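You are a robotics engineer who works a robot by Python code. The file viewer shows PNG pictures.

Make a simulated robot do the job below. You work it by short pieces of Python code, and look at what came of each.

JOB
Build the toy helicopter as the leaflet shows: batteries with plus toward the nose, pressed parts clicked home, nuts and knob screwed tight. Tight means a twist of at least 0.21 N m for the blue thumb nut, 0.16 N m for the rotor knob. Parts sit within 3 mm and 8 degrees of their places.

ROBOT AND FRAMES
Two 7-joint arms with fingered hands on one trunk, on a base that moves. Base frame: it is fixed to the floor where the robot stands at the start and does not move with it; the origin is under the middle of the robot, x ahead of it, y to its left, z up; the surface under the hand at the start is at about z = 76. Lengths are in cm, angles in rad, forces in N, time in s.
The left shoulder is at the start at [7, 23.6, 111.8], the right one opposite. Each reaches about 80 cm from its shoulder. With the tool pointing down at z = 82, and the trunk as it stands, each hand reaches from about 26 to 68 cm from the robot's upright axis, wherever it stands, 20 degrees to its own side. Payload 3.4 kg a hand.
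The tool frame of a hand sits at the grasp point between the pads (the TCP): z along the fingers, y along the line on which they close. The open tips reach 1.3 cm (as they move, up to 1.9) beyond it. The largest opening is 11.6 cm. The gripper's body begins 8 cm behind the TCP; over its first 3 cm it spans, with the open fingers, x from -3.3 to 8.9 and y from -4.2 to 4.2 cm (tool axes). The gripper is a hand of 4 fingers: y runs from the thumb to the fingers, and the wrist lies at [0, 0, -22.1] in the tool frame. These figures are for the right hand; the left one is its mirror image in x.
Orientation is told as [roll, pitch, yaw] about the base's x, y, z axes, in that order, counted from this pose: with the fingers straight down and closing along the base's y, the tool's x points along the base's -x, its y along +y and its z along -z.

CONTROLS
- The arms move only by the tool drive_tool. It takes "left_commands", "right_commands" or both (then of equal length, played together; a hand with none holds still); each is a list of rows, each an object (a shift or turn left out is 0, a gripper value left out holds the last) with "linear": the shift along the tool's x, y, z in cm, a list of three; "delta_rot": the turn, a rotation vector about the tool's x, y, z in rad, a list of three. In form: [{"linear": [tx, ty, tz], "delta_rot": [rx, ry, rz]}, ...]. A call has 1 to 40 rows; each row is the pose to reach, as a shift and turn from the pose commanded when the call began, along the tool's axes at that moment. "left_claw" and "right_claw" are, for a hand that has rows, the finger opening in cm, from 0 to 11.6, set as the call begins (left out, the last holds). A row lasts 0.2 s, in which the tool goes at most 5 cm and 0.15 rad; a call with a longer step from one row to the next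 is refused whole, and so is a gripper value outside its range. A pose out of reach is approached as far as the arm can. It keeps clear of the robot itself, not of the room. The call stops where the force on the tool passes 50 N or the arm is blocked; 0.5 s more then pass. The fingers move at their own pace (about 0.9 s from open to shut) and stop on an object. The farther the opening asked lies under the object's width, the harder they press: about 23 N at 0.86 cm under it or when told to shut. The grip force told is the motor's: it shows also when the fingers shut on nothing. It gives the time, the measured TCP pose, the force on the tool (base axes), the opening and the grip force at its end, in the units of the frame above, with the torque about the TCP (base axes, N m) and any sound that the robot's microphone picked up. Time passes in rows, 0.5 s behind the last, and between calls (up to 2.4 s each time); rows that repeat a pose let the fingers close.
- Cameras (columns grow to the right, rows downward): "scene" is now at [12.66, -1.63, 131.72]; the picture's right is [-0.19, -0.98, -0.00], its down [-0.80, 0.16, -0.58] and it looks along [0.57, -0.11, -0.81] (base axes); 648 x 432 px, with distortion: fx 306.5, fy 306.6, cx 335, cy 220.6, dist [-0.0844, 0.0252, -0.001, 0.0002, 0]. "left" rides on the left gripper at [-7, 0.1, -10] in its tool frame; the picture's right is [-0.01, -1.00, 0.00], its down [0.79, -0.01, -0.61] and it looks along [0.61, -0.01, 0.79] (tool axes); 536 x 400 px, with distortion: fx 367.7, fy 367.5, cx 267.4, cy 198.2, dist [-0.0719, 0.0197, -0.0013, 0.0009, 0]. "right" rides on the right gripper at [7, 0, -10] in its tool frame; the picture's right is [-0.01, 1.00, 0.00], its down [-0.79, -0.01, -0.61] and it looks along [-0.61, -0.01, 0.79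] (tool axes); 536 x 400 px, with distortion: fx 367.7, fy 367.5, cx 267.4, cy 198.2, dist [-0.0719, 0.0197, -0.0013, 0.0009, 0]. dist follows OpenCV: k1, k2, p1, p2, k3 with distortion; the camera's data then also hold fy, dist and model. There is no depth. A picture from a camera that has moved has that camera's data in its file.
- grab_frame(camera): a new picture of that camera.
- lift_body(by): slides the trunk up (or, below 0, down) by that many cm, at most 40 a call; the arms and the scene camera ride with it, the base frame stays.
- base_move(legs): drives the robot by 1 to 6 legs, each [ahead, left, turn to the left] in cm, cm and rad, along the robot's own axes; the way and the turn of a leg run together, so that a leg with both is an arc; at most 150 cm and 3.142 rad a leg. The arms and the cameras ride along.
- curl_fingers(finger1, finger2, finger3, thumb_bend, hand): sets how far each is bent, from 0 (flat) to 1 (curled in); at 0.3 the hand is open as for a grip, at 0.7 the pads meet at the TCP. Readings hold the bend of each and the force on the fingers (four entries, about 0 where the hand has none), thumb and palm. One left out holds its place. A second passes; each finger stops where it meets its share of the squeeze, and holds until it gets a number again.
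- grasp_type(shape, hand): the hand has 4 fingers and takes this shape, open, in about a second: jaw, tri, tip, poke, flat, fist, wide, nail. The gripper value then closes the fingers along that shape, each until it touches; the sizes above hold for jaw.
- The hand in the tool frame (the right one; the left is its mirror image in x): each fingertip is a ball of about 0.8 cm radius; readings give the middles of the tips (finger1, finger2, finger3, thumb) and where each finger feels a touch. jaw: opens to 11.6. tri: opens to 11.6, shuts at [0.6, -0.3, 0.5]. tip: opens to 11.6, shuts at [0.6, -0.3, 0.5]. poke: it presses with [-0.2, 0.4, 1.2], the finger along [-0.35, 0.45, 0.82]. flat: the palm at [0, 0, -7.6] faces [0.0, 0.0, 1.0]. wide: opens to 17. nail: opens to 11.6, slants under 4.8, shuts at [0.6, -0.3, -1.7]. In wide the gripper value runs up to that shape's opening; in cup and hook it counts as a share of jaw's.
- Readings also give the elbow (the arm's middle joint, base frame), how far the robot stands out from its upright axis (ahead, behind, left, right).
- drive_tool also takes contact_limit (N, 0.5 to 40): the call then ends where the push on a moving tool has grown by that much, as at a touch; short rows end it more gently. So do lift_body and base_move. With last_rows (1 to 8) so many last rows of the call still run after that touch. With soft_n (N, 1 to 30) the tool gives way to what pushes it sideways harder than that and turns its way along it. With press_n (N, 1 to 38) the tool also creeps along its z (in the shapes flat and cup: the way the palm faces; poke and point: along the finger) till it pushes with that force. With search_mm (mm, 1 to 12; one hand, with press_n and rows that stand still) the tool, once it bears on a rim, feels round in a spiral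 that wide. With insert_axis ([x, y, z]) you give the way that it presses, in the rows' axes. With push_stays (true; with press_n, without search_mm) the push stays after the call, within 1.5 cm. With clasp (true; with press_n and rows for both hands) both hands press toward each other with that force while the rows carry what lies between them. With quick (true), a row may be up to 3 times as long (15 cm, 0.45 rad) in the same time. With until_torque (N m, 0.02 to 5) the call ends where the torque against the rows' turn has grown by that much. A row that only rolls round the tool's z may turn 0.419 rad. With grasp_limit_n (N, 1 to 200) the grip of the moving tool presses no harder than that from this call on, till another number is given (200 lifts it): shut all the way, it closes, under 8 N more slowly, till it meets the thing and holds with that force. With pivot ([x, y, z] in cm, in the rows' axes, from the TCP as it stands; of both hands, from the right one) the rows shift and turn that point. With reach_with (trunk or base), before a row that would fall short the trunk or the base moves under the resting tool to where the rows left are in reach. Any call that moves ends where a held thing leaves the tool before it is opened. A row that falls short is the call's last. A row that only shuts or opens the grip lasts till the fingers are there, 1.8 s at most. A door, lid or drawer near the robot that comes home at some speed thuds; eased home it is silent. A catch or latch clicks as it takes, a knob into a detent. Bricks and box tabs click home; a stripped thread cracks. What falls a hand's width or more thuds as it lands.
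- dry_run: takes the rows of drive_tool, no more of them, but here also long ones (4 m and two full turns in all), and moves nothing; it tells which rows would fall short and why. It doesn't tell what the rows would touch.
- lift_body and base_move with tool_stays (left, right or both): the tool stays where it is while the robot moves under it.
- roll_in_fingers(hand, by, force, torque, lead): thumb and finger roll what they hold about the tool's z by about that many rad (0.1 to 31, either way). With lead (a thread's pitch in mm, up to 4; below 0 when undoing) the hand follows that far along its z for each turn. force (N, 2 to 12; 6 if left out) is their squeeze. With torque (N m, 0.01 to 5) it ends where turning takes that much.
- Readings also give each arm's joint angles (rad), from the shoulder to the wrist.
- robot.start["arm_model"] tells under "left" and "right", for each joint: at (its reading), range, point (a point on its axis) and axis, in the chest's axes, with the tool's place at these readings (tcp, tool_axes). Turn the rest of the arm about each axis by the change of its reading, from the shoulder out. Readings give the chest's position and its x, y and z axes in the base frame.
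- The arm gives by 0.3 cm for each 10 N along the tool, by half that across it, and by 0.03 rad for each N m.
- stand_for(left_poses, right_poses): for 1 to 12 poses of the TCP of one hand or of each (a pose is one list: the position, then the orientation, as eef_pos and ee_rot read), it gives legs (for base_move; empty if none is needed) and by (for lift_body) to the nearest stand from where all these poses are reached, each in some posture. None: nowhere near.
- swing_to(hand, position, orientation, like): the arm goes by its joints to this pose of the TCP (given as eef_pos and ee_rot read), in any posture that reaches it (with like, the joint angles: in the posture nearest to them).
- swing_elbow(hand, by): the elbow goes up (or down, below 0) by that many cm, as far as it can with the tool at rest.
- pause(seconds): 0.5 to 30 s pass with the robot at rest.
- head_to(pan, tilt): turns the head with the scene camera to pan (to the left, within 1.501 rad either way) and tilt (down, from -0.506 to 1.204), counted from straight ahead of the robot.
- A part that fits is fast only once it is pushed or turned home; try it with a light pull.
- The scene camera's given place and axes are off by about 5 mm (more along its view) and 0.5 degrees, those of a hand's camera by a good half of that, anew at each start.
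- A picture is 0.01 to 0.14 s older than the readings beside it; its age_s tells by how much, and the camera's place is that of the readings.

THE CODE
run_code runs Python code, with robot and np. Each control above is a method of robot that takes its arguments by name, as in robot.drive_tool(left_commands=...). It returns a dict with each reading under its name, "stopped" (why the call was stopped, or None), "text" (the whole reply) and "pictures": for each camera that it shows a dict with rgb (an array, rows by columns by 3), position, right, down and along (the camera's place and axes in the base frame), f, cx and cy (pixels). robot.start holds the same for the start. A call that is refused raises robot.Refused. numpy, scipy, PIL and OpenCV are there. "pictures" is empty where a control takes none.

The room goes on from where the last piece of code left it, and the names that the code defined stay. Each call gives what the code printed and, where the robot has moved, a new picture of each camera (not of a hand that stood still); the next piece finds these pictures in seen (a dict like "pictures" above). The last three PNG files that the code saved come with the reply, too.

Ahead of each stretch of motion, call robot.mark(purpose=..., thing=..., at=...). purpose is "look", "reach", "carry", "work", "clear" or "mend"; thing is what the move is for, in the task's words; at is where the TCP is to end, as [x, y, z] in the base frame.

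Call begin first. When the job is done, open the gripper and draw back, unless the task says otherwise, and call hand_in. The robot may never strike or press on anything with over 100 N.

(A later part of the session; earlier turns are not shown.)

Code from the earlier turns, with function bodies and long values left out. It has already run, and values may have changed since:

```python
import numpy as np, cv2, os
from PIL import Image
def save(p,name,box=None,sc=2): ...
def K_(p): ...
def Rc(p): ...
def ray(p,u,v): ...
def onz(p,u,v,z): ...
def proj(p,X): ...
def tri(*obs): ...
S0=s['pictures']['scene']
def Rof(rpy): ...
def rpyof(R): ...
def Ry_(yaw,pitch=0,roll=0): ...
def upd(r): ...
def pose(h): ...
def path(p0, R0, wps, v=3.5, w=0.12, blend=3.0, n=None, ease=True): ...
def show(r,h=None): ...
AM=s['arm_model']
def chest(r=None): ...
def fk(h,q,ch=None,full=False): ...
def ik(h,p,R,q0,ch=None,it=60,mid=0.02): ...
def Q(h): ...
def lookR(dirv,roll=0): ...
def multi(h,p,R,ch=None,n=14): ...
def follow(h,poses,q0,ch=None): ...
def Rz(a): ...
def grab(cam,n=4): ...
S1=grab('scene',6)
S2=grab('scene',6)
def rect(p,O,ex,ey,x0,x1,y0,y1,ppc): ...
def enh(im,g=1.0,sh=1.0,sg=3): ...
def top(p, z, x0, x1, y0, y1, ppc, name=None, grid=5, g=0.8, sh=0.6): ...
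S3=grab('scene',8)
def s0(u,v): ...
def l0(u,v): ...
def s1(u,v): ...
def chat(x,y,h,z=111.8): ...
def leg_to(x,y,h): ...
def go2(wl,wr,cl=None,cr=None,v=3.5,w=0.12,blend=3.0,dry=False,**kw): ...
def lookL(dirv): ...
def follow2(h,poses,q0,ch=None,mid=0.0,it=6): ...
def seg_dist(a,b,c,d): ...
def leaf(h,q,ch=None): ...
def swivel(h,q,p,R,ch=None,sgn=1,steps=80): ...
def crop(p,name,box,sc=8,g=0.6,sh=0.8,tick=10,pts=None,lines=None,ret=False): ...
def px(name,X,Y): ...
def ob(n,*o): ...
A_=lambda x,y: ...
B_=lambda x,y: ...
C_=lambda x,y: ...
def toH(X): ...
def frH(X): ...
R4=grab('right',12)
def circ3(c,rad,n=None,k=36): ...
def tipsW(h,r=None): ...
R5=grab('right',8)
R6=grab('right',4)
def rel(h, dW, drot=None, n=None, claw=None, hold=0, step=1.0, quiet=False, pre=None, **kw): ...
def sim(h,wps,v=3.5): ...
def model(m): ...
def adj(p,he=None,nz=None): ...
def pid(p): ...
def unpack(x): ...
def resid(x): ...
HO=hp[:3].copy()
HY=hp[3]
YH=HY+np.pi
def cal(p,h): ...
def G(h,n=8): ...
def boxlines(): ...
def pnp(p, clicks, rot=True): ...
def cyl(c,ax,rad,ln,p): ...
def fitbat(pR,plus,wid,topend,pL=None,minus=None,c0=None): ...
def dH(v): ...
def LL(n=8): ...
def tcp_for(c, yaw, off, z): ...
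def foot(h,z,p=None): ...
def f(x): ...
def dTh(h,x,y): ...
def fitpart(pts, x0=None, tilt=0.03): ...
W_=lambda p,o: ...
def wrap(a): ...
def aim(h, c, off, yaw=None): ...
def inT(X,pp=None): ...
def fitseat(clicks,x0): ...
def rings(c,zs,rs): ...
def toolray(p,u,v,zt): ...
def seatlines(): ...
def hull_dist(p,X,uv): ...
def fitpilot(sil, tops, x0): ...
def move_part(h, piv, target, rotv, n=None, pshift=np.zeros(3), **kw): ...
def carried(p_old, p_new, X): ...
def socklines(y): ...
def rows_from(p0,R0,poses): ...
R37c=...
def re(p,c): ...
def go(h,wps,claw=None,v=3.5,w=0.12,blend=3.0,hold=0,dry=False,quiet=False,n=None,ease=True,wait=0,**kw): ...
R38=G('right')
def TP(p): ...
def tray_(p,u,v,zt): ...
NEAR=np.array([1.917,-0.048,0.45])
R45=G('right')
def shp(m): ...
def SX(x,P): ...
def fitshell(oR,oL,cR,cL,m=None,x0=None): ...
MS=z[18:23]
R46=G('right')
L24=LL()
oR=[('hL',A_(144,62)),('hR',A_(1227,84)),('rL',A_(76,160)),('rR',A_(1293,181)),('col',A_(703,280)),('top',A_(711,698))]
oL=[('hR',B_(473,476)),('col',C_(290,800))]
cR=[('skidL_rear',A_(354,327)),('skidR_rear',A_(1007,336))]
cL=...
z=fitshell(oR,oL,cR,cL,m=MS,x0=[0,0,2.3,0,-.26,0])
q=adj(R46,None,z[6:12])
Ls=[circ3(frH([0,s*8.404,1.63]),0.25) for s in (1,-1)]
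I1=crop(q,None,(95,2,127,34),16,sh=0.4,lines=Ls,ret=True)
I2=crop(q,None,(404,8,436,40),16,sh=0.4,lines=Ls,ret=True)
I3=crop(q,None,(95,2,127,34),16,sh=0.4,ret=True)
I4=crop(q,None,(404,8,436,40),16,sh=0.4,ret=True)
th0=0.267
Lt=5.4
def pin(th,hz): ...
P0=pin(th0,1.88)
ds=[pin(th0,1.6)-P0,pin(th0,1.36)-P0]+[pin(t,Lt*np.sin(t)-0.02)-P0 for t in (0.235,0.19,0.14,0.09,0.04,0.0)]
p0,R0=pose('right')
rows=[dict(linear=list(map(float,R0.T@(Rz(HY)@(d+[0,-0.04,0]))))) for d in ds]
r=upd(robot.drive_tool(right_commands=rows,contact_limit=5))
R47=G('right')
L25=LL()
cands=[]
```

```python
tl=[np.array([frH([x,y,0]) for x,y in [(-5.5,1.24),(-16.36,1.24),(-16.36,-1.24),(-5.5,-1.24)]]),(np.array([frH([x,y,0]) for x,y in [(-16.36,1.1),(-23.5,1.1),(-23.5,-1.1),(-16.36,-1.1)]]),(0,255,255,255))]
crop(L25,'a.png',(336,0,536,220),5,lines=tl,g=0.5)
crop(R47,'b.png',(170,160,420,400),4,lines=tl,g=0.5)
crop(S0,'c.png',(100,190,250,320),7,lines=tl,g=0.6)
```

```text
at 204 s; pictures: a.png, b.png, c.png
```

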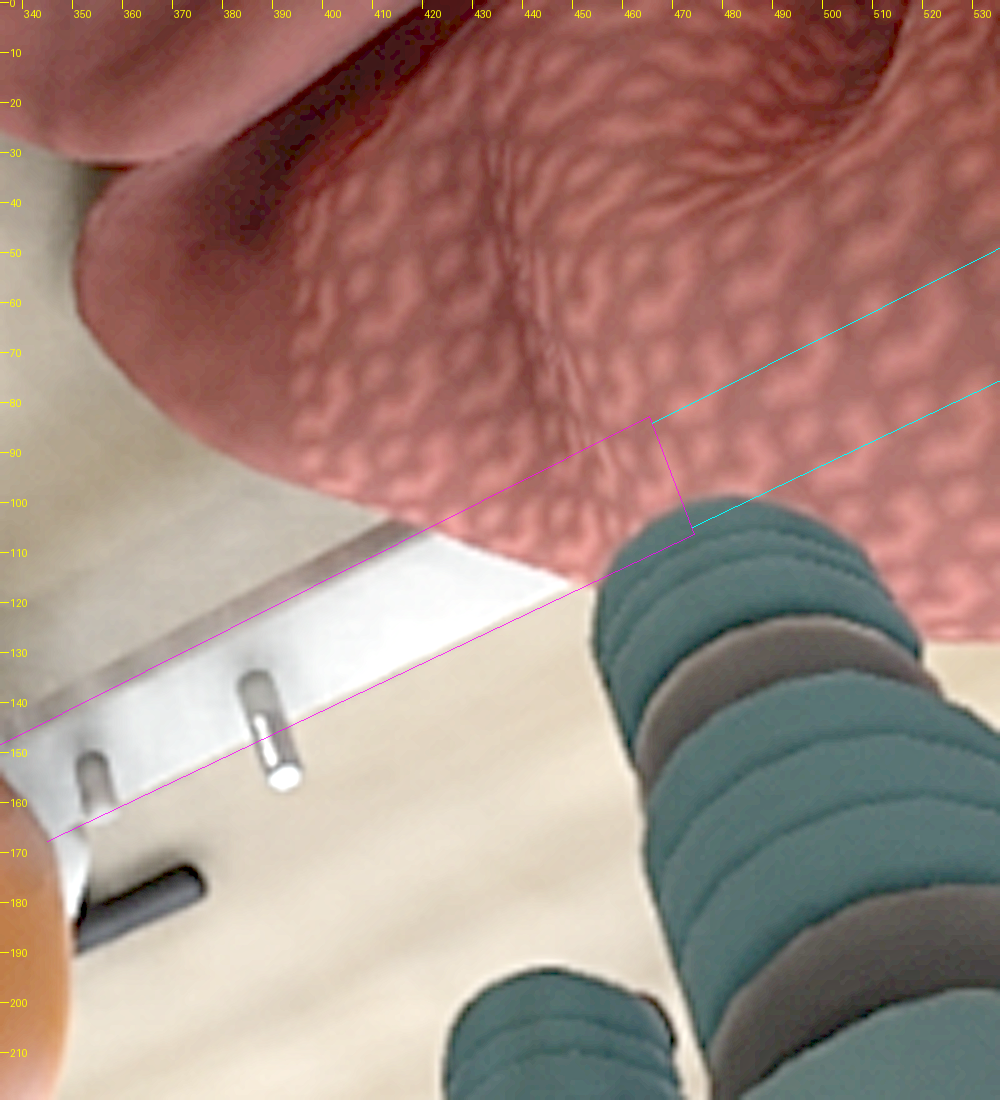

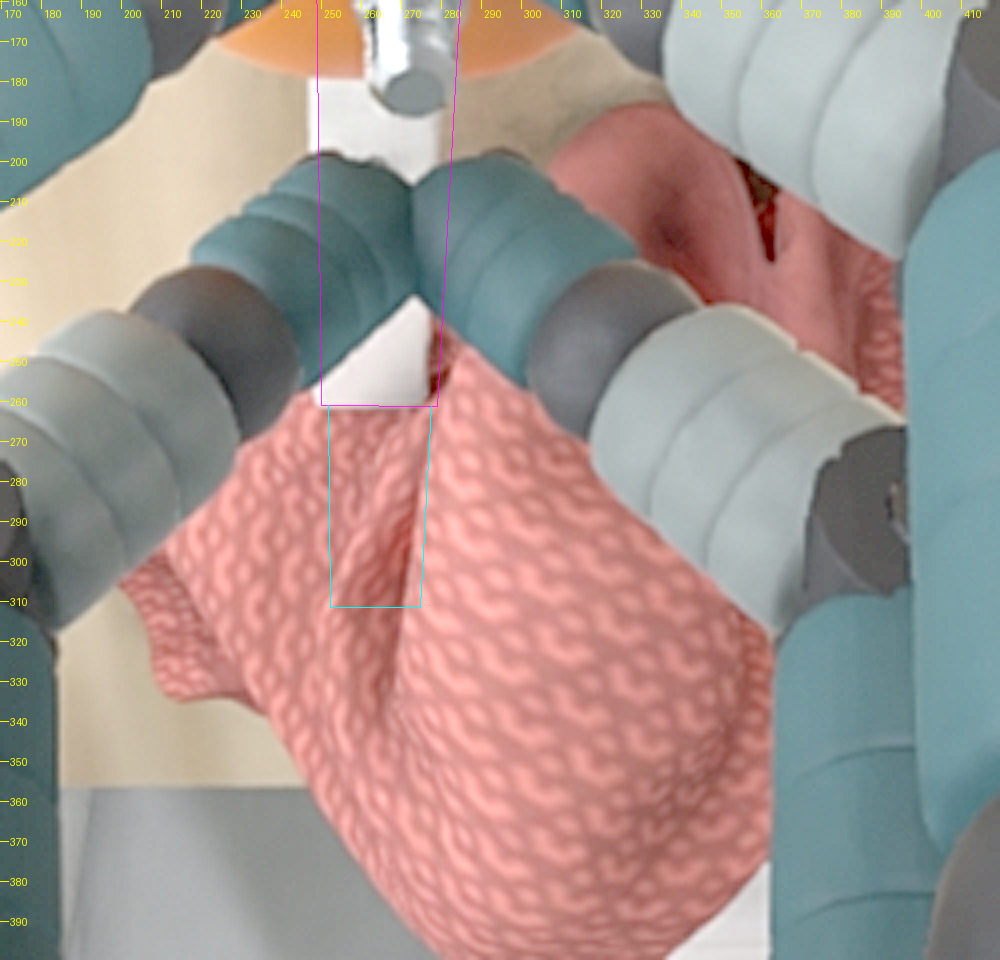

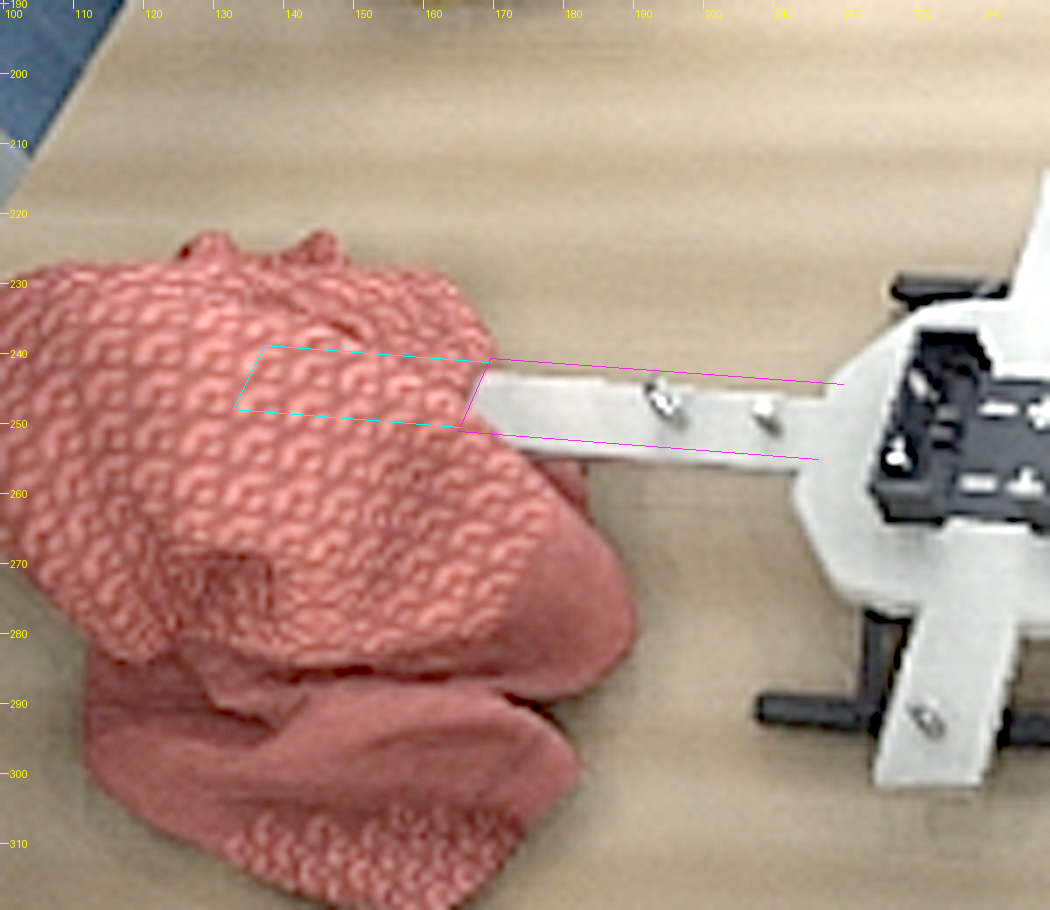

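```python
from scipy import ndimage as ndi
exH=Rz(HY)@np.array([1.,0,0]);eyH=Rz(HY)@np.array([0,1.,0])
def hview(p,z,x0,x1,y0,y1,ppc): return rect(p,frH([0,0,z]),exH,eyH,x0,x1,y0,y1,ppc).astype(np.float32)
# align right pictures on the strip's end
crop(R47,'b.png',(170,160,420,400),4)
def shiftfit(p,cl): return pnp(p,[(k,(p,)+tuple(c)) for k,c in cl])
R47c=shiftfit(R47,[('tail_L',(248.3,261.3)),('tail_R',(276.5,261.3)),('studL_top',(114.3,78.3)),('studR_top',(415.3,82.7))])
crop(R38,'a.png',(140,150,420,400),4,lines=boxlines()+tl)
crop(R45,'c.png',(140,130,420,400),4,lines=tl)
```

```text
pnp [-0.213 -0.089 -0.062  0.002 -0.     0.   ] rms px 0.44
at 204 s; pictures: b.png, a.png, c.png
```

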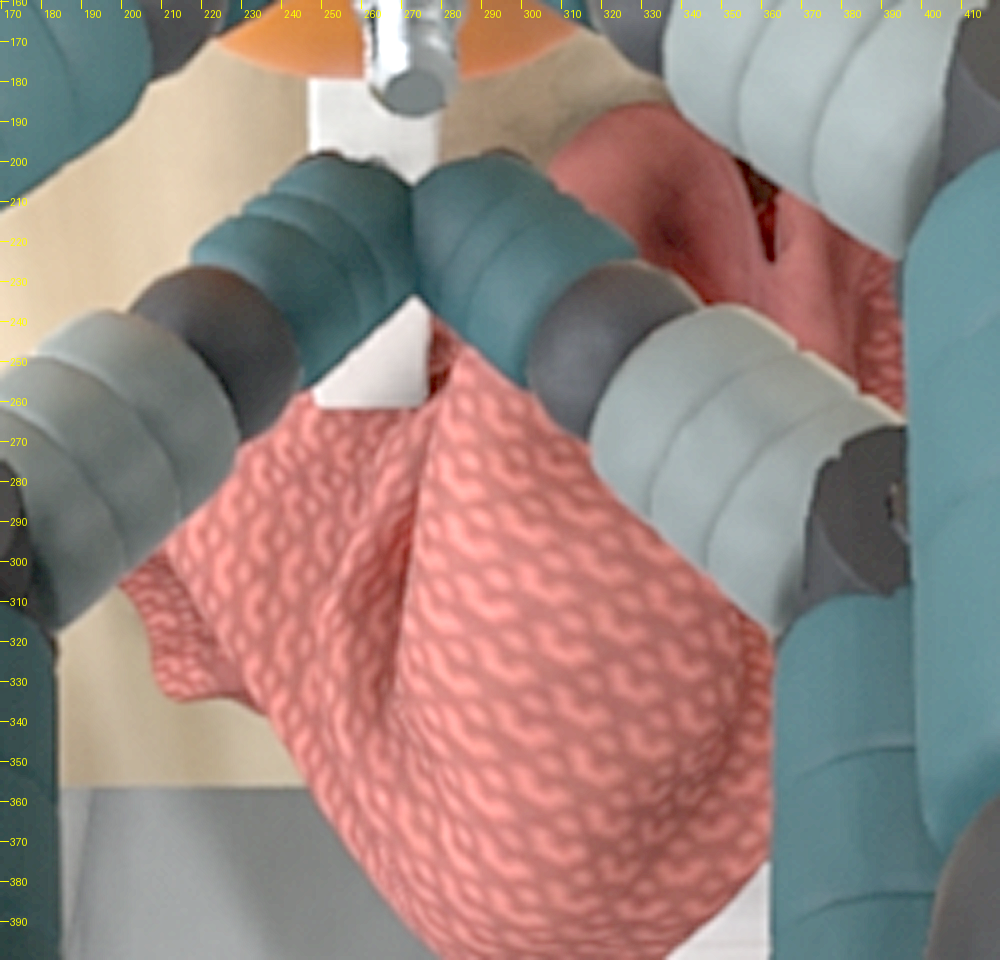

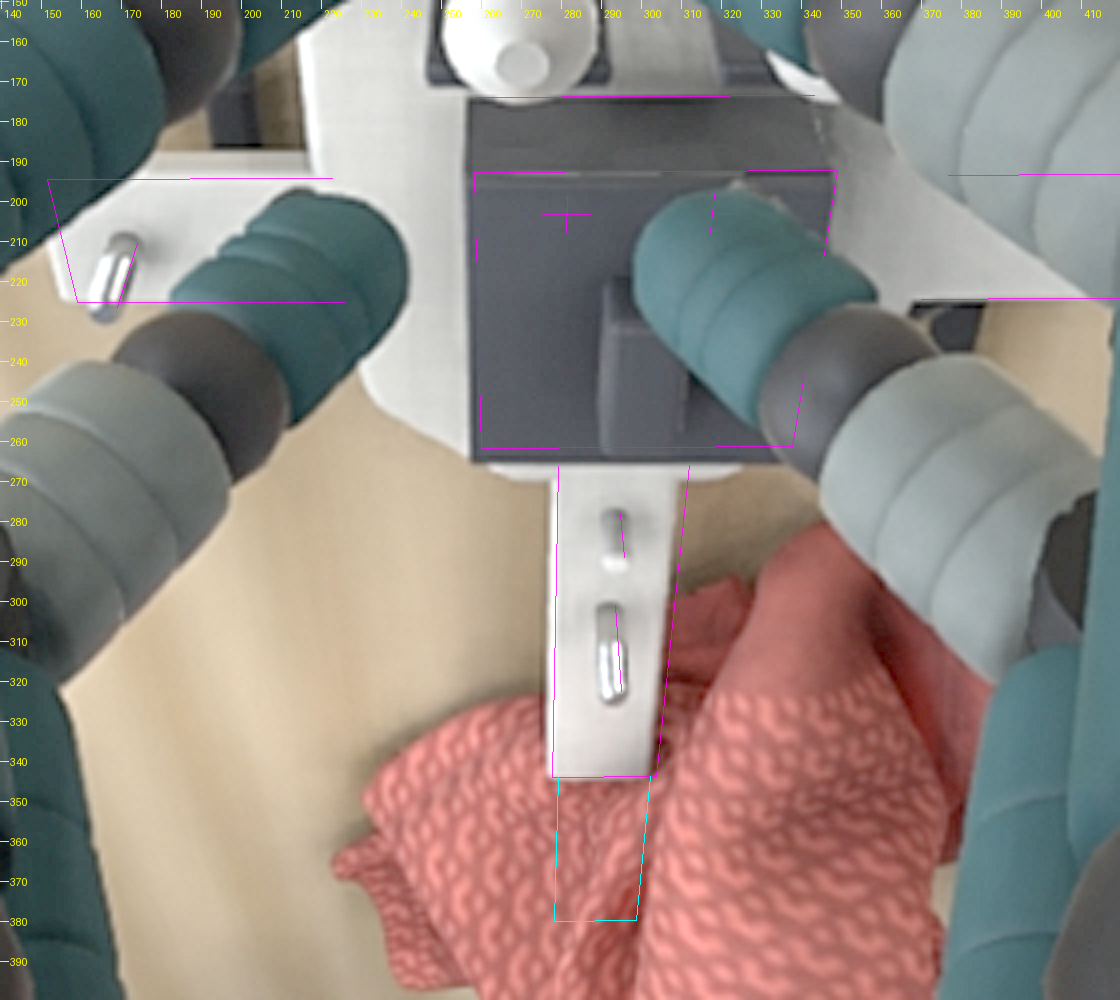

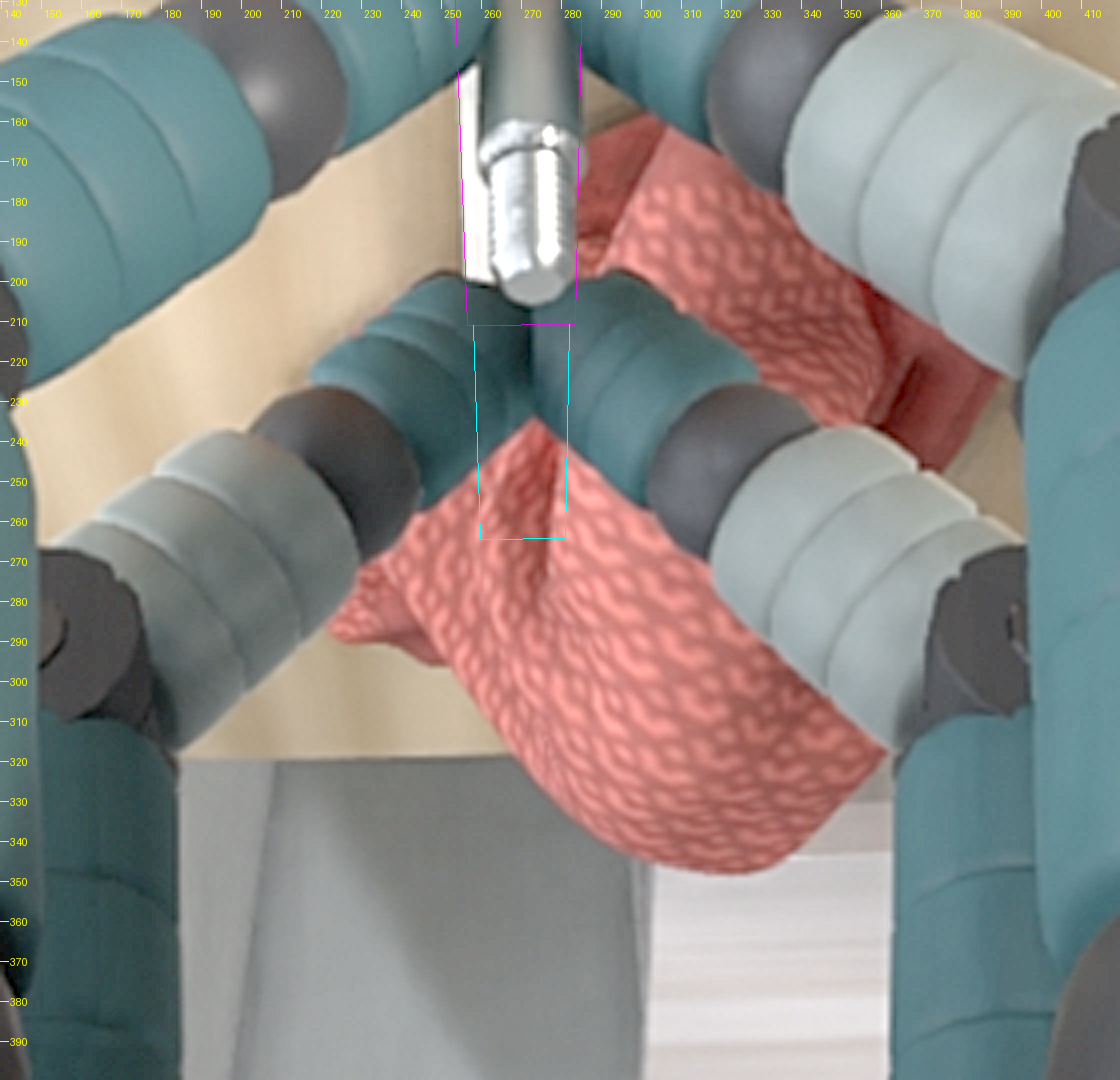

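```python
R38c=pnp(R38,[('tail_L',A_(548,780)),('tail_R',A_(654,780)),('studL_top',A_(104,308)),('studT_top',A_(613,694)),([-2.89,2.63,2.2],A_(473,463))])
R46c=adj(R46,None,z[6:12]);R45c=adj(R45,None,np.array([-0.009,0.002,-0.09,-0.001,0.001,0.]));L25c=adj(L25,None,z[12:18])
pics=[R38c,R47c,R46c,R45c,R37c,L25c]
X0,X1,Y0,Y1,PPC=-34,-8,-14,9,8
zs=np.arange(-3.4,11,0.15)
def prep(im):
    red=((im[...,0]>1.55*im[...,1])&(im[...,0]>25)&(im[...,2]>0.6*im[...,1])).astype(np.float32)
    g=np.log(im.sum(2)+10);g=ndi.gaussian_filter(g,0.7)-ndi.gaussian_filter(g,5)
    return g,ndi.uniform_filter(red,15)>0.93
def sweep(pics,pairs):
    SC=[]
    for zz in zs:
        P_=[prep(hview(p,zz,X0,X1,Y0,Y1,PPC)) for p in pics];s=0;n=0
        for i,j in pairs:
            a,ma=P_[i];b,mb=P_[j];f=lambda x:ndi.gaussian_filter(x,4.5)
            c=f(a*b)/np.sqrt(f(a*a)*f(b*b)+1e-9);m=ma&mb;s=s+c*m;n=n+m
        SC.append(s/(n+0.5))
    return np.array(SC)
SC=sweep(pics,[(0,1),(0,2),(0,3),(1,2),(1,3),(4,1),(4,2),(4,3)])
Zc=zs[SC.argmax(0)];Cf=SC.max(0)
ys=np.arange(-8,6,1.0);print('     ',' '.join('%5.0f'%y for y in ys))
for x in np.arange(-12,-33,-1.0):
    print('%5.0f'%x,' '.join(('%5.1f'%Zc[int((y-Y0)*PPC),int((x-X0)*PPC)] if Cf[int((y-Y0)*PPC),int((x-X0)*PPC)]>0.45 else '    .') for y in ys))
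```

```text
pnp [-0.168  0.13  -0.119 -0.    -0.    -0.002] rms px 0.33
         -8    -7    -6    -5    -4    -3    -2    -1     0     1     2     3     4     5
  -12     .     .  -2.2  -2.5   0.6  -0.9     .   9.3   9.8     .     .     .     .     .
  -13     .     .     .     .  -0.7  -0.1   0.5   9.2   9.0     .     .     .     .     .
  -14     .     .     .     .  -1.2  -0.3   2.7   8.1   8.3   8.1     .     .     .     .
  -15     .   0.3     .     .     .   4.2   2.4   7.1   7.4   7.4     .     .     .     .
  -16  -0.3   0.3     .     .     .     .   0.0   5.9   6.8   6.8     .     .     .     .
  -17  -0.3     .     .     .     .   6.3   6.2   3.5   6.2   6.0     .     .     .     .
  -18     .     .     .     .   7.4   7.7   6.9   3.0   2.9   5.3     .     .     .     .
  -19     .     .     .   7.7   8.3   8.4   7.8   2.7   2.9   4.5     .     .     .     .
  -20     .     .   7.7   8.3   8.7   8.7   8.6   3.5   4.2   3.9  -0.7     .     .     .
  -21     .     .   8.3   8.6     .     .   8.4   2.9   3.3   2.9  -0.3  -0.4   0.6     .
  -22     .     .   8.1     .     .     .   1.4   2.4   2.4   1.7   2.6   0.5   0.2     .
  -23     .     .     .     .     .     .     .   2.0   2.0   1.2   2.0   1.1   0.3     .
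  -24     .     .     .     .     .     .     .   1.5   1.5   0.8   1.7   1.2   0.2  -1.3
  -25     .     .     .     .     .     .     .   1.1   0.2   0.3     .   0.8     .     .
  -26     .     .     .     .     .     .     .     .  -0.3  -0.1     .   0.5   0.3     .
  -27     .     .     .     .     .     .     .     .  -0.7  -0.6     .     .     .  -1.2
  -28     .     .     .     .     .     .     .     .     .     .     .     .     .     .
  -29     .     .     .     .     .     .     .     .     .     .     .     .     .     .
  -30     .     .     .     .     .     .     .     .     .     .     .     .     .     .
  -31     .     .     .     .     .     .     .     .     .     .     .     .     .     .
  -32     .     .     .     .     .     .     .     .     .     .     .     .     .     .
at 204 s; pictures: none, as the robot has not moved
```

```python
def rays(p,box,sc=1):
    u,v=np.meshgrid(np.arange(box[0],box[2],1/sc),np.arange(box[1],box[3],1/sc))
    K=np.array([[p['f'],0,p['cx']],[0,p['fy'],p['cy']],[0,0,1]])
    n=cv2.undistortPoints(np.stack([u,v],-1).reshape(-1,1,2).astype(np.float64),K,np.array(p['dist'],float)).reshape(u.shape+(2,))
    return np.concatenate([n,np.ones(u.shape+(1,))],-1)@Rc(p).T
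def samp(p,P):
    c=(P.reshape(-1,3)-p['position'])@Rc(p);x=c[:,0]/c[:,2];y=c[:,1]/c[:,2]
    k1,k2,p1,p2,_=p['dist'];r2=x*x+y*y;f=1+k1*r2+k2*r2*r2
    u=(x*f+2*p1*x*y+p2*(r2+2*x*x))*p['f']+p['cx'];v=(y*f+p1*(r2+2*y*y)+2*p2*x*y)*p['fy']+p['cy']
    return cv2.remap(p['rgb'],u.reshape(P.shape[:2]).astype(np.float32),v.reshape(P.shape[:2]).astype(np.float32),cv2.INTER_CUBIC).astype(np.float32)
def cloud(ref,box,others,zs,thr=0.5):
    D=rays(ref,box);SC=[];f=lambda x:ndi.gaussian_filter(x,4)
    def prep(im):
        red=((im[...,0]>1.55*im[...,1])&(im[...,0]>25)&(im[...,2]>0.6*im[...,1])).astype(np.float32)
        g=np.log(im.sum(2)+10);return ndi.gaussian_filter(g,0.6)-ndi.gaussian_filter(g,3),ndi.uniform_filter(red,11)>0.95
    a,ma=prep(ref['rgb'][box[1]:box[3],box[0]:box[2]].astype(np.float32))
    for zz in zs:
        P=ref['position']+D*((HO[2]+zz-ref['position'][2])/D[...,2])[...,None];s=0;n=0
        for o in others:
            b,mb=prep(samp(o,P));c=f(a*b)/np.sqrt(f(a*a)*f(b*b)+1e-9);m=ma&mb;s=s+c*m;n=n+m
        SC.append(s/(n+0.7))
    SC=np.array(SC);Z=zs[SC.argmax(0)];C=SC.max(0)
    P=ref['position']+D*((HO[2]+Z-ref['position'][2])/D[...,2])[...,None]
    return (P[C>thr]-HO)@Rz(HY),Z,C
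zs=np.arange(-3.4,12,0.1)
c1,Z1,C1=cloud(R47c,(190,170,400,400),[R38c,R46c,R45c,R37c],zs,0.42)
c2,Z2,C2=cloud(R38c,(210,270,400,400),[R47c,R46c,R45c,R37c],zs,0.42)
cl=np.vstack([c1,c2])
ys=np.arange(-8,7,1.0);print('     ',' '.join('%5.0f'%y for y in ys))
for x in np.arange(-11,-31,-1.0):
    row=[]
    for y in ys:
        m=(abs(cl[:,0]-x)<0.5)&(abs(cl[:,1]-y)<0.5);row.append('%5.1f'%np.median(cl[m,2]) if m.sum()>12 else '    .')
    print('%5.0f'%x,' '.join(row))
im=cv2.applyColorMap(((Z1+3.4)/15.4*255).astype(np.uint8),cv2.COLORMAP_TURBO)[...,::-1]*(C1>0.42)[...,None]
Image.fromarray(cv2.resize(im.astype(np.uint8),None,fx=4,fy=4)).save('d.png')
```

```text
-8    -7    -6    -5    -4    -3    -2    -1     0     1     2     3     4     5     6
  -11     .     .  -1.8  -1.5  -1.5     .     .     .     .     .     .     .     .     .     .
  -12     .     .  -2.1   0.1  -0.2  -0.8  -0.8     .     .     .     .     .     .     .     .
  -13     .     .   0.0   0.8   1.3  -0.2  -0.2     .     .     .     .     .     .     .     .
  -14     .  -0.2   0.6   1.3   1.4   1.4   2.2     .     .     .     .     .     .     .     .
  -15  -0.4   0.2   1.0   1.4   1.8   2.5   3.5   2.7     .     .     .     .     .     .     .
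  -16  -0.1   0.4   1.6   1.8   4.8   5.1   5.0   3.0   1.4     .     .     .     .     .     .
  -17     .     .   1.4     .   6.6   6.5   6.2   4.5   1.6  -0.1  -1.4     .     .     .     .
  -18     .     .     .   7.2   7.3   7.4   7.1   5.7   2.5  -0.4  -1.6  -2.4     .     .     .
  -19     .     .   7.2   7.7   8.1   8.3   7.9   6.7   3.6   2.9  -0.9  -2.0  -2.4     .     .
  -20     .   7.4   7.5   8.2   8.7   8.8   8.4   7.5   6.1  -0.3  -0.8  -1.4  -2.0  -2.4     .
  -21     .   7.8   8.2   8.7   9.0   9.0   8.7   8.1   7.1  -0.2  -0.2  -0.5  -1.0  -2.1     .
  -22     .     .   8.5   8.8   9.0   9.1   8.9   8.3     .   2.6   0.9   0.5   0.1  -1.7     .
  -23     .     .     .   8.7     .     .     .     .   6.1   3.6   1.9   1.3   0.6  -1.7     .
  -24     .     .     .     .     .     .     .     .     .     .     .     .     .  -2.2  -2.4
  -25     .     .     .     .     .     .     .     .     .     .     .     .     .     .  -2.5
  -26     .     .     .     .     .     .     .     .     .     .     .     .  -0.1     .     .
  -27     .     .     .     .     .     .     .     .     .     .     .     .  -0.3     .     .
  -28     .     .     .     .     .     .     .     .     .     .     .     .     .     .     .
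  -29     .     .     .     .     .     .     .     .     .     .     .     .     .     .     .
  -30     .     .     .     .     .     .     .     .     .     .     .     .     .     .     .
at 204 s; pictures: d.png
```

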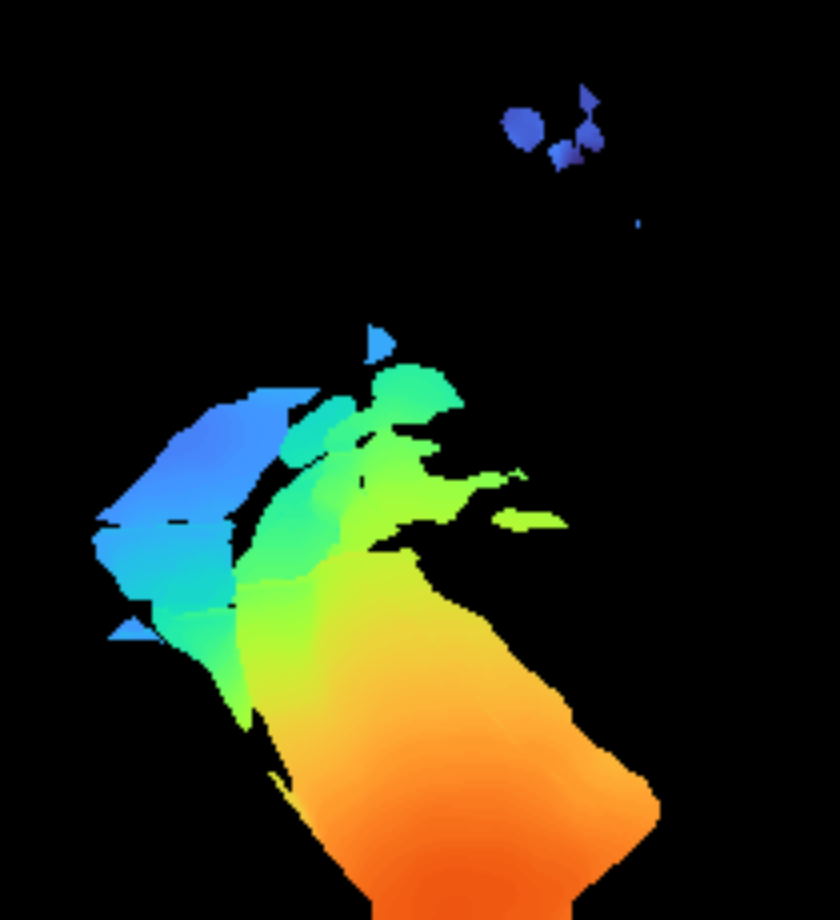

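```python
CLOTH=cl
crop(R5,'a.png',(290,50,480,170),7)
crop(R4,'b.png',(90,0,480,170),3.5)
top(R6,78.1,36,54,-72,-42,36,'c.png',grid=2)
```

```text
at 204 s; pictures: a.png, b.png, c.png
```

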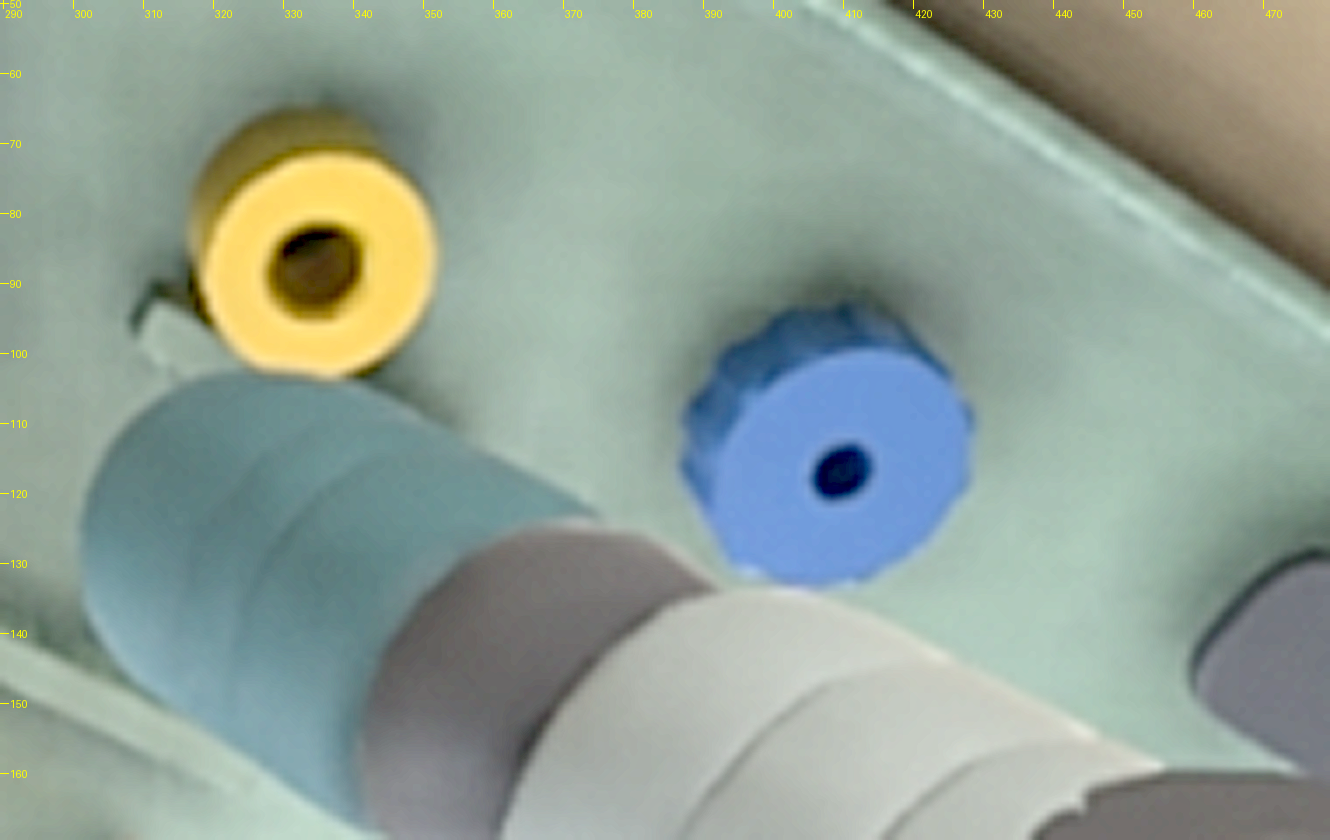

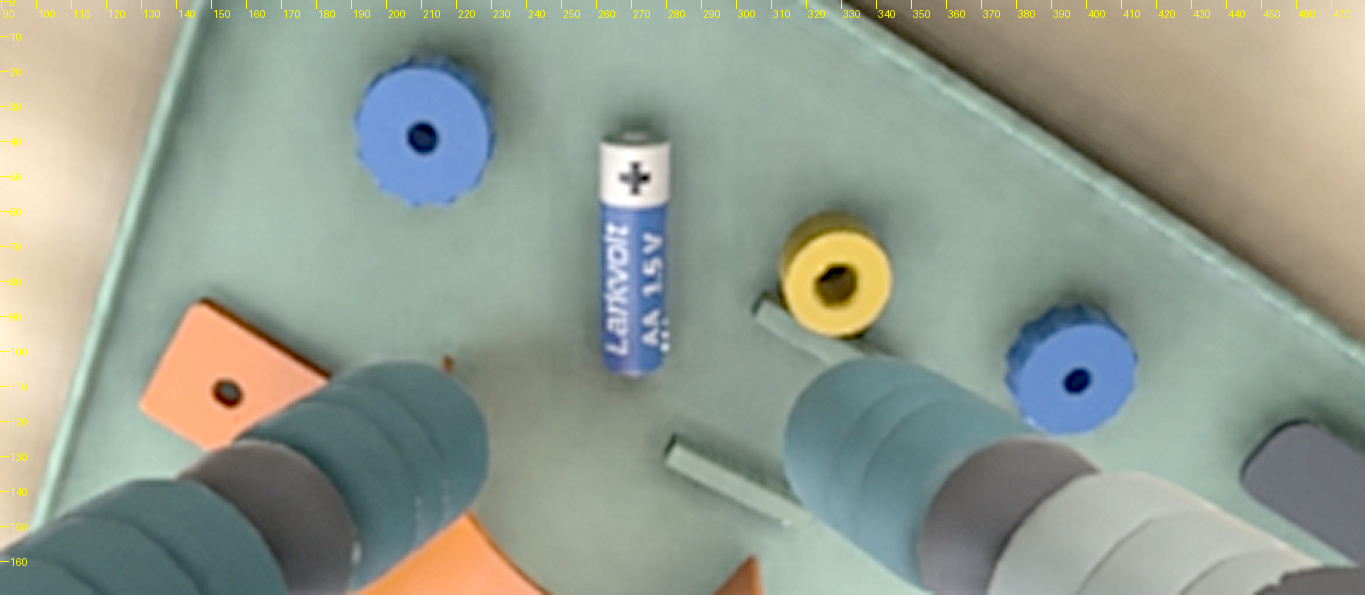

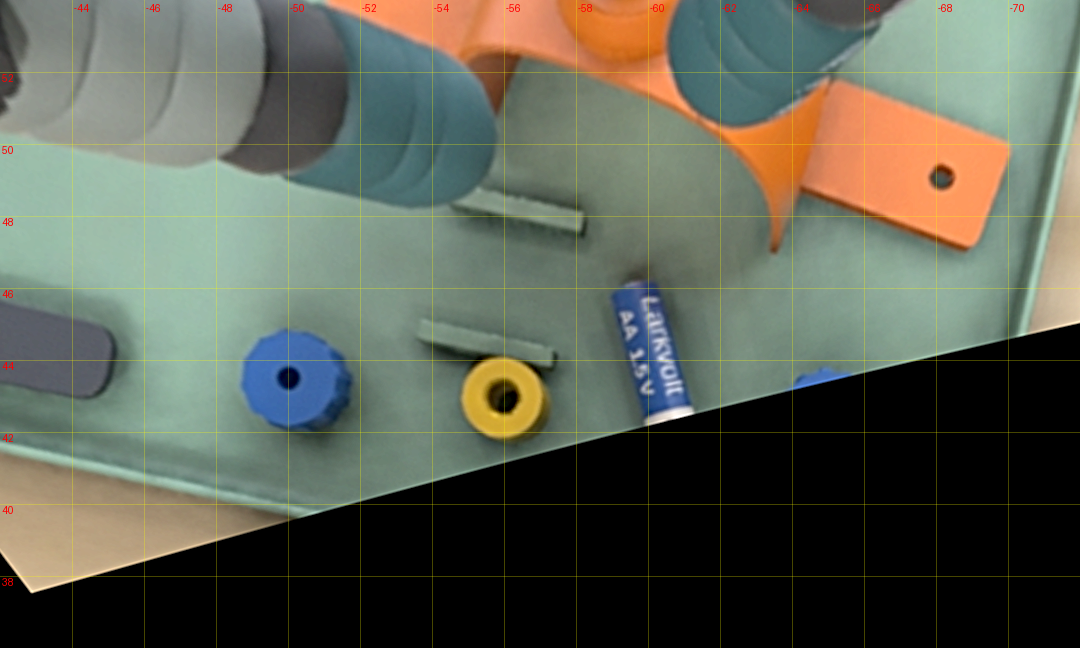

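```python
crop(S0,'a.png',(0,0,648,432),2,g=0.7,tick=0)
crop(S1,'b.png',(0,0,648,432),2,g=0.7,tick=0)
print(S1['position'],S1['along'],S2['position'],S2['along'],S3['position'],S3['along'])
```

```text
[  9.3   -7.18 132.47] [ 0.326 -0.572 -0.753] [  5.27 -10.49 132.48] [ 0.042 -0.657 -0.752] [  5.15 -10.58 132.47] [ 0.043 -0.657 -0.753]
at 204 s; pictures: a.png, b.png
```

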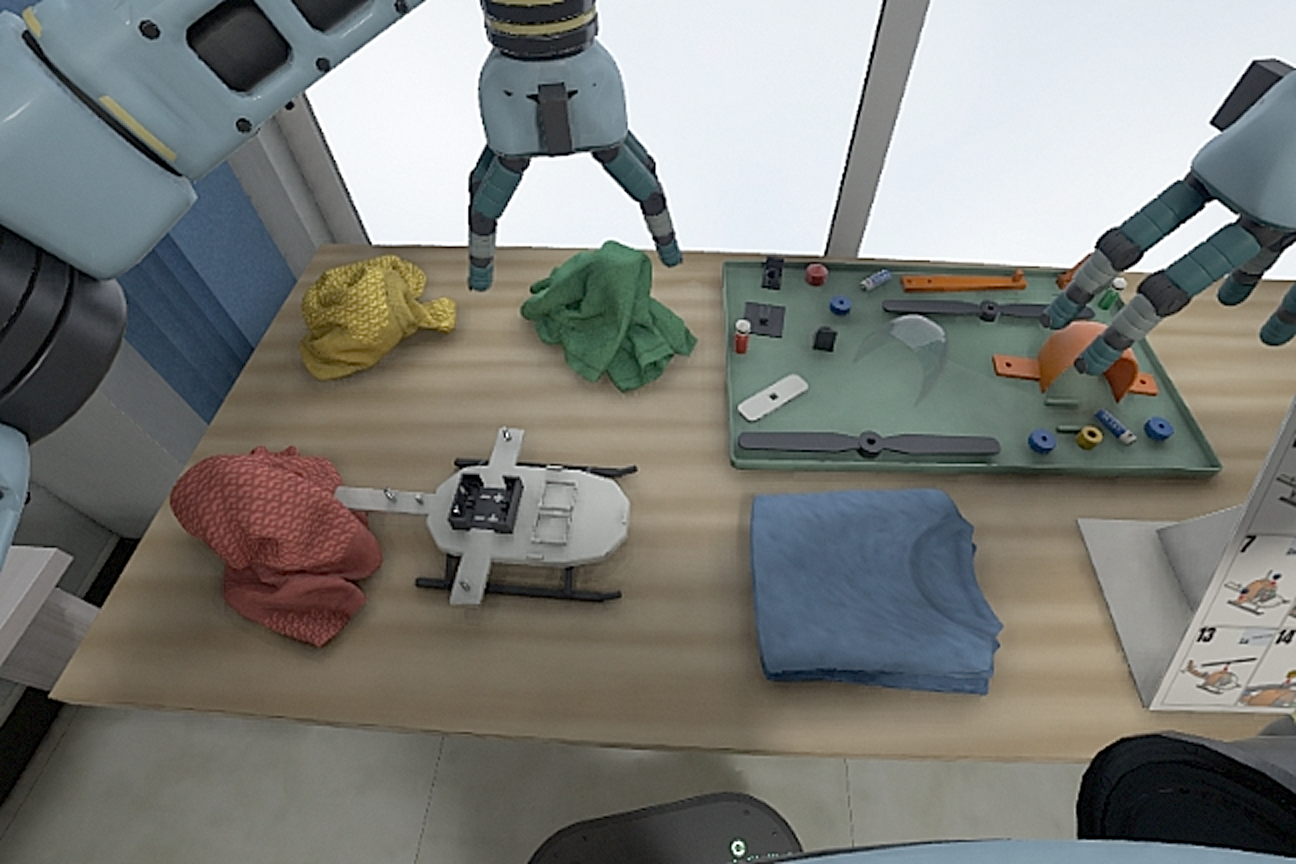

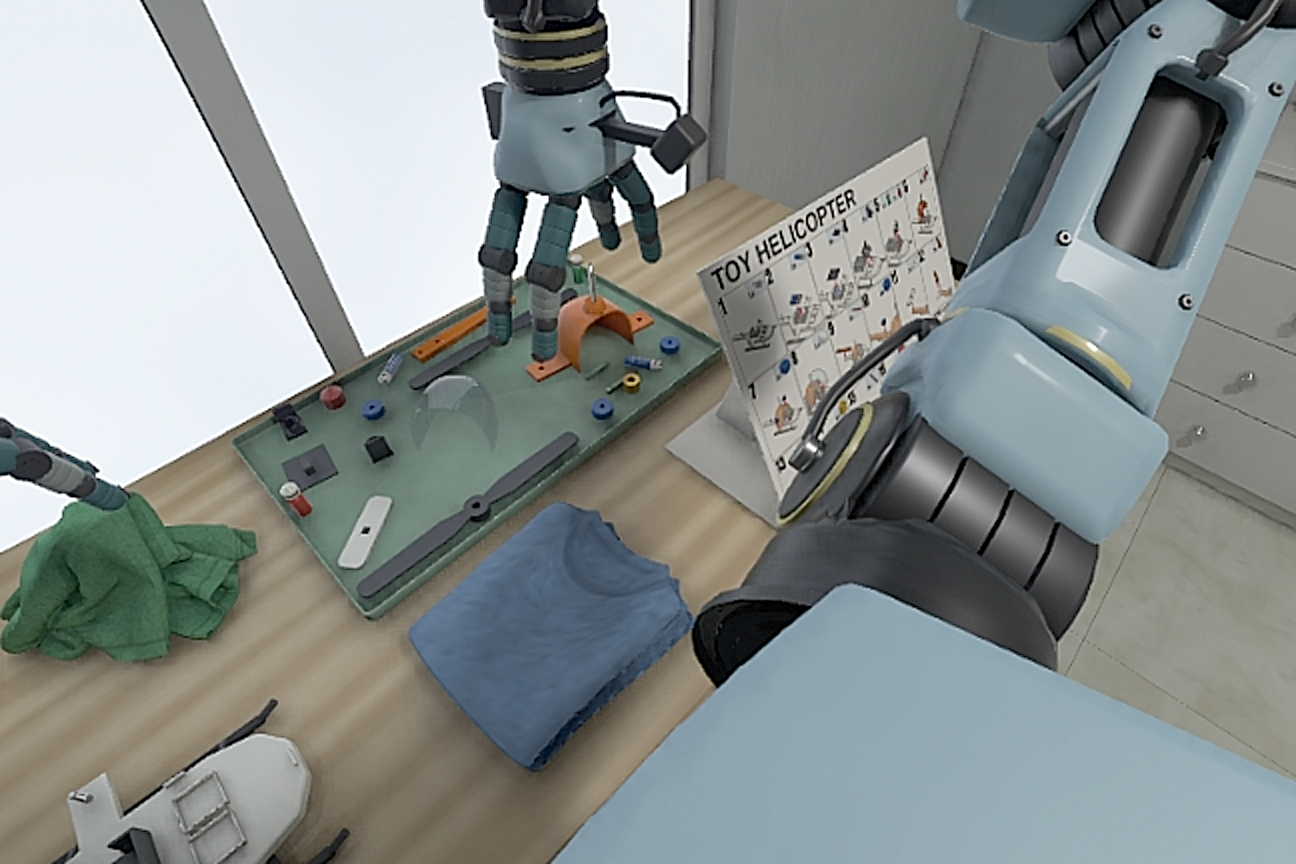

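```python
def seq(h,q,ch,items,v=3.5):
    p,R=fk(h,q,ch)
    for name,wps in items:
        ps=path(p,R,wps,v,0.12,5);o=follow2(h,ps,q,ch);q=o[-1][0];p,R=wps[-1]
        print('%-10s err %.1f marg %.2f leaf %.1f'%(name,max(x[1] for x in o),min(x[2] for x in o),min(leaf(h,x[0],ch) for x in o)),q.round(2),fk(h,q,ch,True)[2][3].round(0))
    return q
P=lambda x,y,z,yaw:(np.array([x,y,z],float),Ry_(yaw))
print(AM['right']['range'])
for (bx,by,bh,bz) in [(11.63,-14.75,.355,124.8),(14.0,-5.0,.355,119.8),(15.2,-0.2,.355,119.8)]:
    ch=chat(bx,by,bh,bz);print('stand',bx,by,bh,bz)
    q,e1,e2,mg=ik('right',np.array([45.5,10,96]),Ry_(1.33),Q('right'),ch,mid=0)
    items=[('nutA',[P(58,-15,95,.9),P(56,-42,90,.3),P(45.4,-50,85,.1),P(45.4,-50,78,.1)]),
     ('studR',[P(46,-50,85,.1),P(56,-38,88,1),P(54,-15,88,1.9),P(38,3,88,2.7),P(35.6,12.8,88,2.87),P(35.6,12.8,81,2.87)]),
     ('nutB',[P(35.6,12.8,88,2.87),P(40,0,90,2.6),P(56,-15,90,1.9),P(56,-45,88,.8),P(44.2,-65,85,.2),P(44.2,-65,78,.2)]),
     ('studL',[P(44.2,-65,85,.2),P(56,-45,88,1),P(56,-15,90,2),P(55.4,7.3,88,2.87),P(55.4,7.3,81,2.87)]),
     ('boom',[P(55.4,7.3,90,2.87),P(70,-50,86,1.3),P(70,-50,78,1.3)]),
     ('peg',[P(70,-50,86,1.3),P(60,0,92,1.3),P(57.9,25.2,88,1.0),P(57.9,25.2,81,1.0)])]
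    seq('right',q,ch,items)
```

```text
[[-1.15192, 2.96706], [-0.40143, 2.56563], [-2.56563, 2.56563], [0.03491, 2.51327], [-2.86234, 2.86234], [-2.00713, 2.00713], [-3.00197, 3.00197]]
stand 11.63 -14.75 0.355 124.8
nutA       err 0.0 marg 0.27 leaf 13.7 [ 0.98  1.78 -2.02  2.05 -2.09  0.63  2.34] [ 33. -61. 126.]
studR      err 0.0 marg 0.04 leaf 14.1 [ 1.06 -0.36 -1.81  1.05 -1.97  1.31  0.58] [ 42. -16. 112.]
nutB       err 0.0 marg 0.06 leaf 14.3 [ 1.08  1.9  -2.17  1.66 -1.42  0.5   1.34] [ 29. -62. 127.]
studL      err 0.0 marg 0.27 leaf 14.7 [ 1.13 -0.13 -1.66  0.81 -1.88  1.26  0.06] [ 47. -20. 113.]
boom       err 0.0 marg 0.31 leaf 19.3 [ 0.95  1.17 -1.56  1.07 -1.51  0.97  0.51] [ 45. -53. 117.]
peg        err 21.5 marg 0.04 leaf 19.7 [ 1.16 -0.25 -1.59  0.41 -1.9   1.29  1.9 ] [ 45. -17. 115.]
stand 14.0 -5.0 0.355 119.8
nutA       err 0.0 marg 0.21 leaf 10.4 [ 1.2   2.15 -2.1   2.   -1.76  0.73  1.7 ] [ 25. -52. 123.]
studR      err 0.0 marg 0.14 leaf 11.1 [ 1.13 -0.01 -1.77  1.74 -2.04  1.47  0.88] [ 51. -13. 108.]
nutB       err 0.0 marg 0.13 leaf 10.8 [ 1.36  2.11 -2.2   1.42 -1.27  0.8   0.88] [ 26. -52. 121.]
studL      err 0.0 marg 0.20 leaf 11.6 [ 1.17  0.35 -1.61  1.57 -1.95  1.4   0.31] [ 54. -23. 109.]
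boom       err 0.0 marg 0.44 leaf 18.4 [ 0.98  1.39 -1.56  1.09 -1.38  1.02  0.27] [ 44. -47. 116.]
peg        err 16.0 marg 0.02 leaf 18.5 [ 1.2  -0.38 -1.51  0.13 -1.88  1.3   1.68] [ 46.  -5. 111.]
stand 15.2 -0.2 0.355 119.8
nutA       err 0.0 marg 0.15 leaf 9.6 [ 1.3   2.21 -2.15  1.86 -1.64  0.76  1.45] [ 25. -47. 122.]
studR      err 0.8 marg 0.02 leaf 10.4 [ 1.1   0.12 -1.8   1.95 -2.11  1.49  0.96] [ 53. -12. 107.]
nutB       err 1.5 marg 0.02 leaf 10.2 [ 1.52  2.09 -2.3   1.17 -1.18  0.89  0.66] [ 28. -47. 119.]
studL      err 0.0 marg 0.15 leaf 11.0 [ 1.15  0.53 -1.62  1.78 -1.99  1.4   0.35] [ 55. -23. 109.]
boom       err 0.0 marg 0.37 leaf 20.0 [ 0.99  1.4  -1.63  0.96 -1.25  1.    0.09] [ 45. -43. 116.]
peg        err 0.0 marg 0.18 leaf 20.0 [ 1.18 -0.22 -1.55  0.77 -1.91  1.37  1.95] [ 50.  -3. 110.]
at 204 s; pictures: none, as the robot has not moved
```

```python
def rows2(wl,wr,waitl=0,waitr=0,v=3.5,w=0.12,blend=4.0,vl=None):
    pl,Rl_=pose('left');pr,Rr_=pose('right')
    a=[(pl,Rl_)]*waitl+path(pl,Rl_,wl,vl or v,w,blend);b=[(pr,Rr_)]*waitr+path(pr,Rr_,wr,v,w,blend)
    n=max(len(a),len(b));a+=[a[-1]]*(n-len(a));b+=[b[-1]]*(n-len(b))
    return dict(left_commands=rows_from(pl,Rl_,a),right_commands=rows_from(pr,Rr_,b))
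nutA=np.array([43.48,-50.12,78.1]);YN=0.1
tgR=tcp_for(nutA,YN,NEAR[:2],84.0);pr,Rr=pose('right')
wr=[(pr+[0,0,4.5],Rr),P(56,-15,94,.9),P(55,-42,89.5,.3),(tgR+[0.5,0.5,1.5],Ry_(YN)),(tgR,Ry_(YN))]
tgL=frH([-9.5,0,5.5]);wl=[(frH([-9.5,-3,11]),Ry_(1.45)),(tgL,Ry_(YH))]
a=rows2(wl,wr,waitl=10,waitr=2,vl=2.5);print(len(a['left_commands']));print(robot.dry_run(**a)['text'])
sim('right',wr+[(tgR-[0,0,6],Ry_(YN))])
for c in [(640,390),(697,342),(575,372),(521,308),(600,380)]: print(toH(onz(S0,c[0]/2,c[1]/2,76.2)).round(1))
```

```text
25
every row is in reach
left fingertips at the last pose, as now bent (base frame): [[42.1, 22.7, 84.4], [41.1, 19.0, 84.4], [53.8, 15.5, 84.4], [54.8, 19.2, 84.4]]
right fingertips at the last pose, as now bent (base frame): [[43.5, -49.0, 83.2], [47.3, -48.9, 83.3], [47.4, -50.1, 83.3], [43.7, -50.9, 83.2]]
  maxerr 0.0 minmargin 0.18 leaf 12.0 min elbow z 115.2 end [ 1.052  1.955 -1.953  2.185 -1.984  0.765  2.192] [ 28.487 -61.248 122.842]
[12.9 18.3 -3.2]
[19.2 26.8 -3.2]
[ 4.7 20.6 -3.2]
[-4.5 31.5 -3.2]
[ 7.9 19.5 -3.2]
at 204 s; pictures: scene
```

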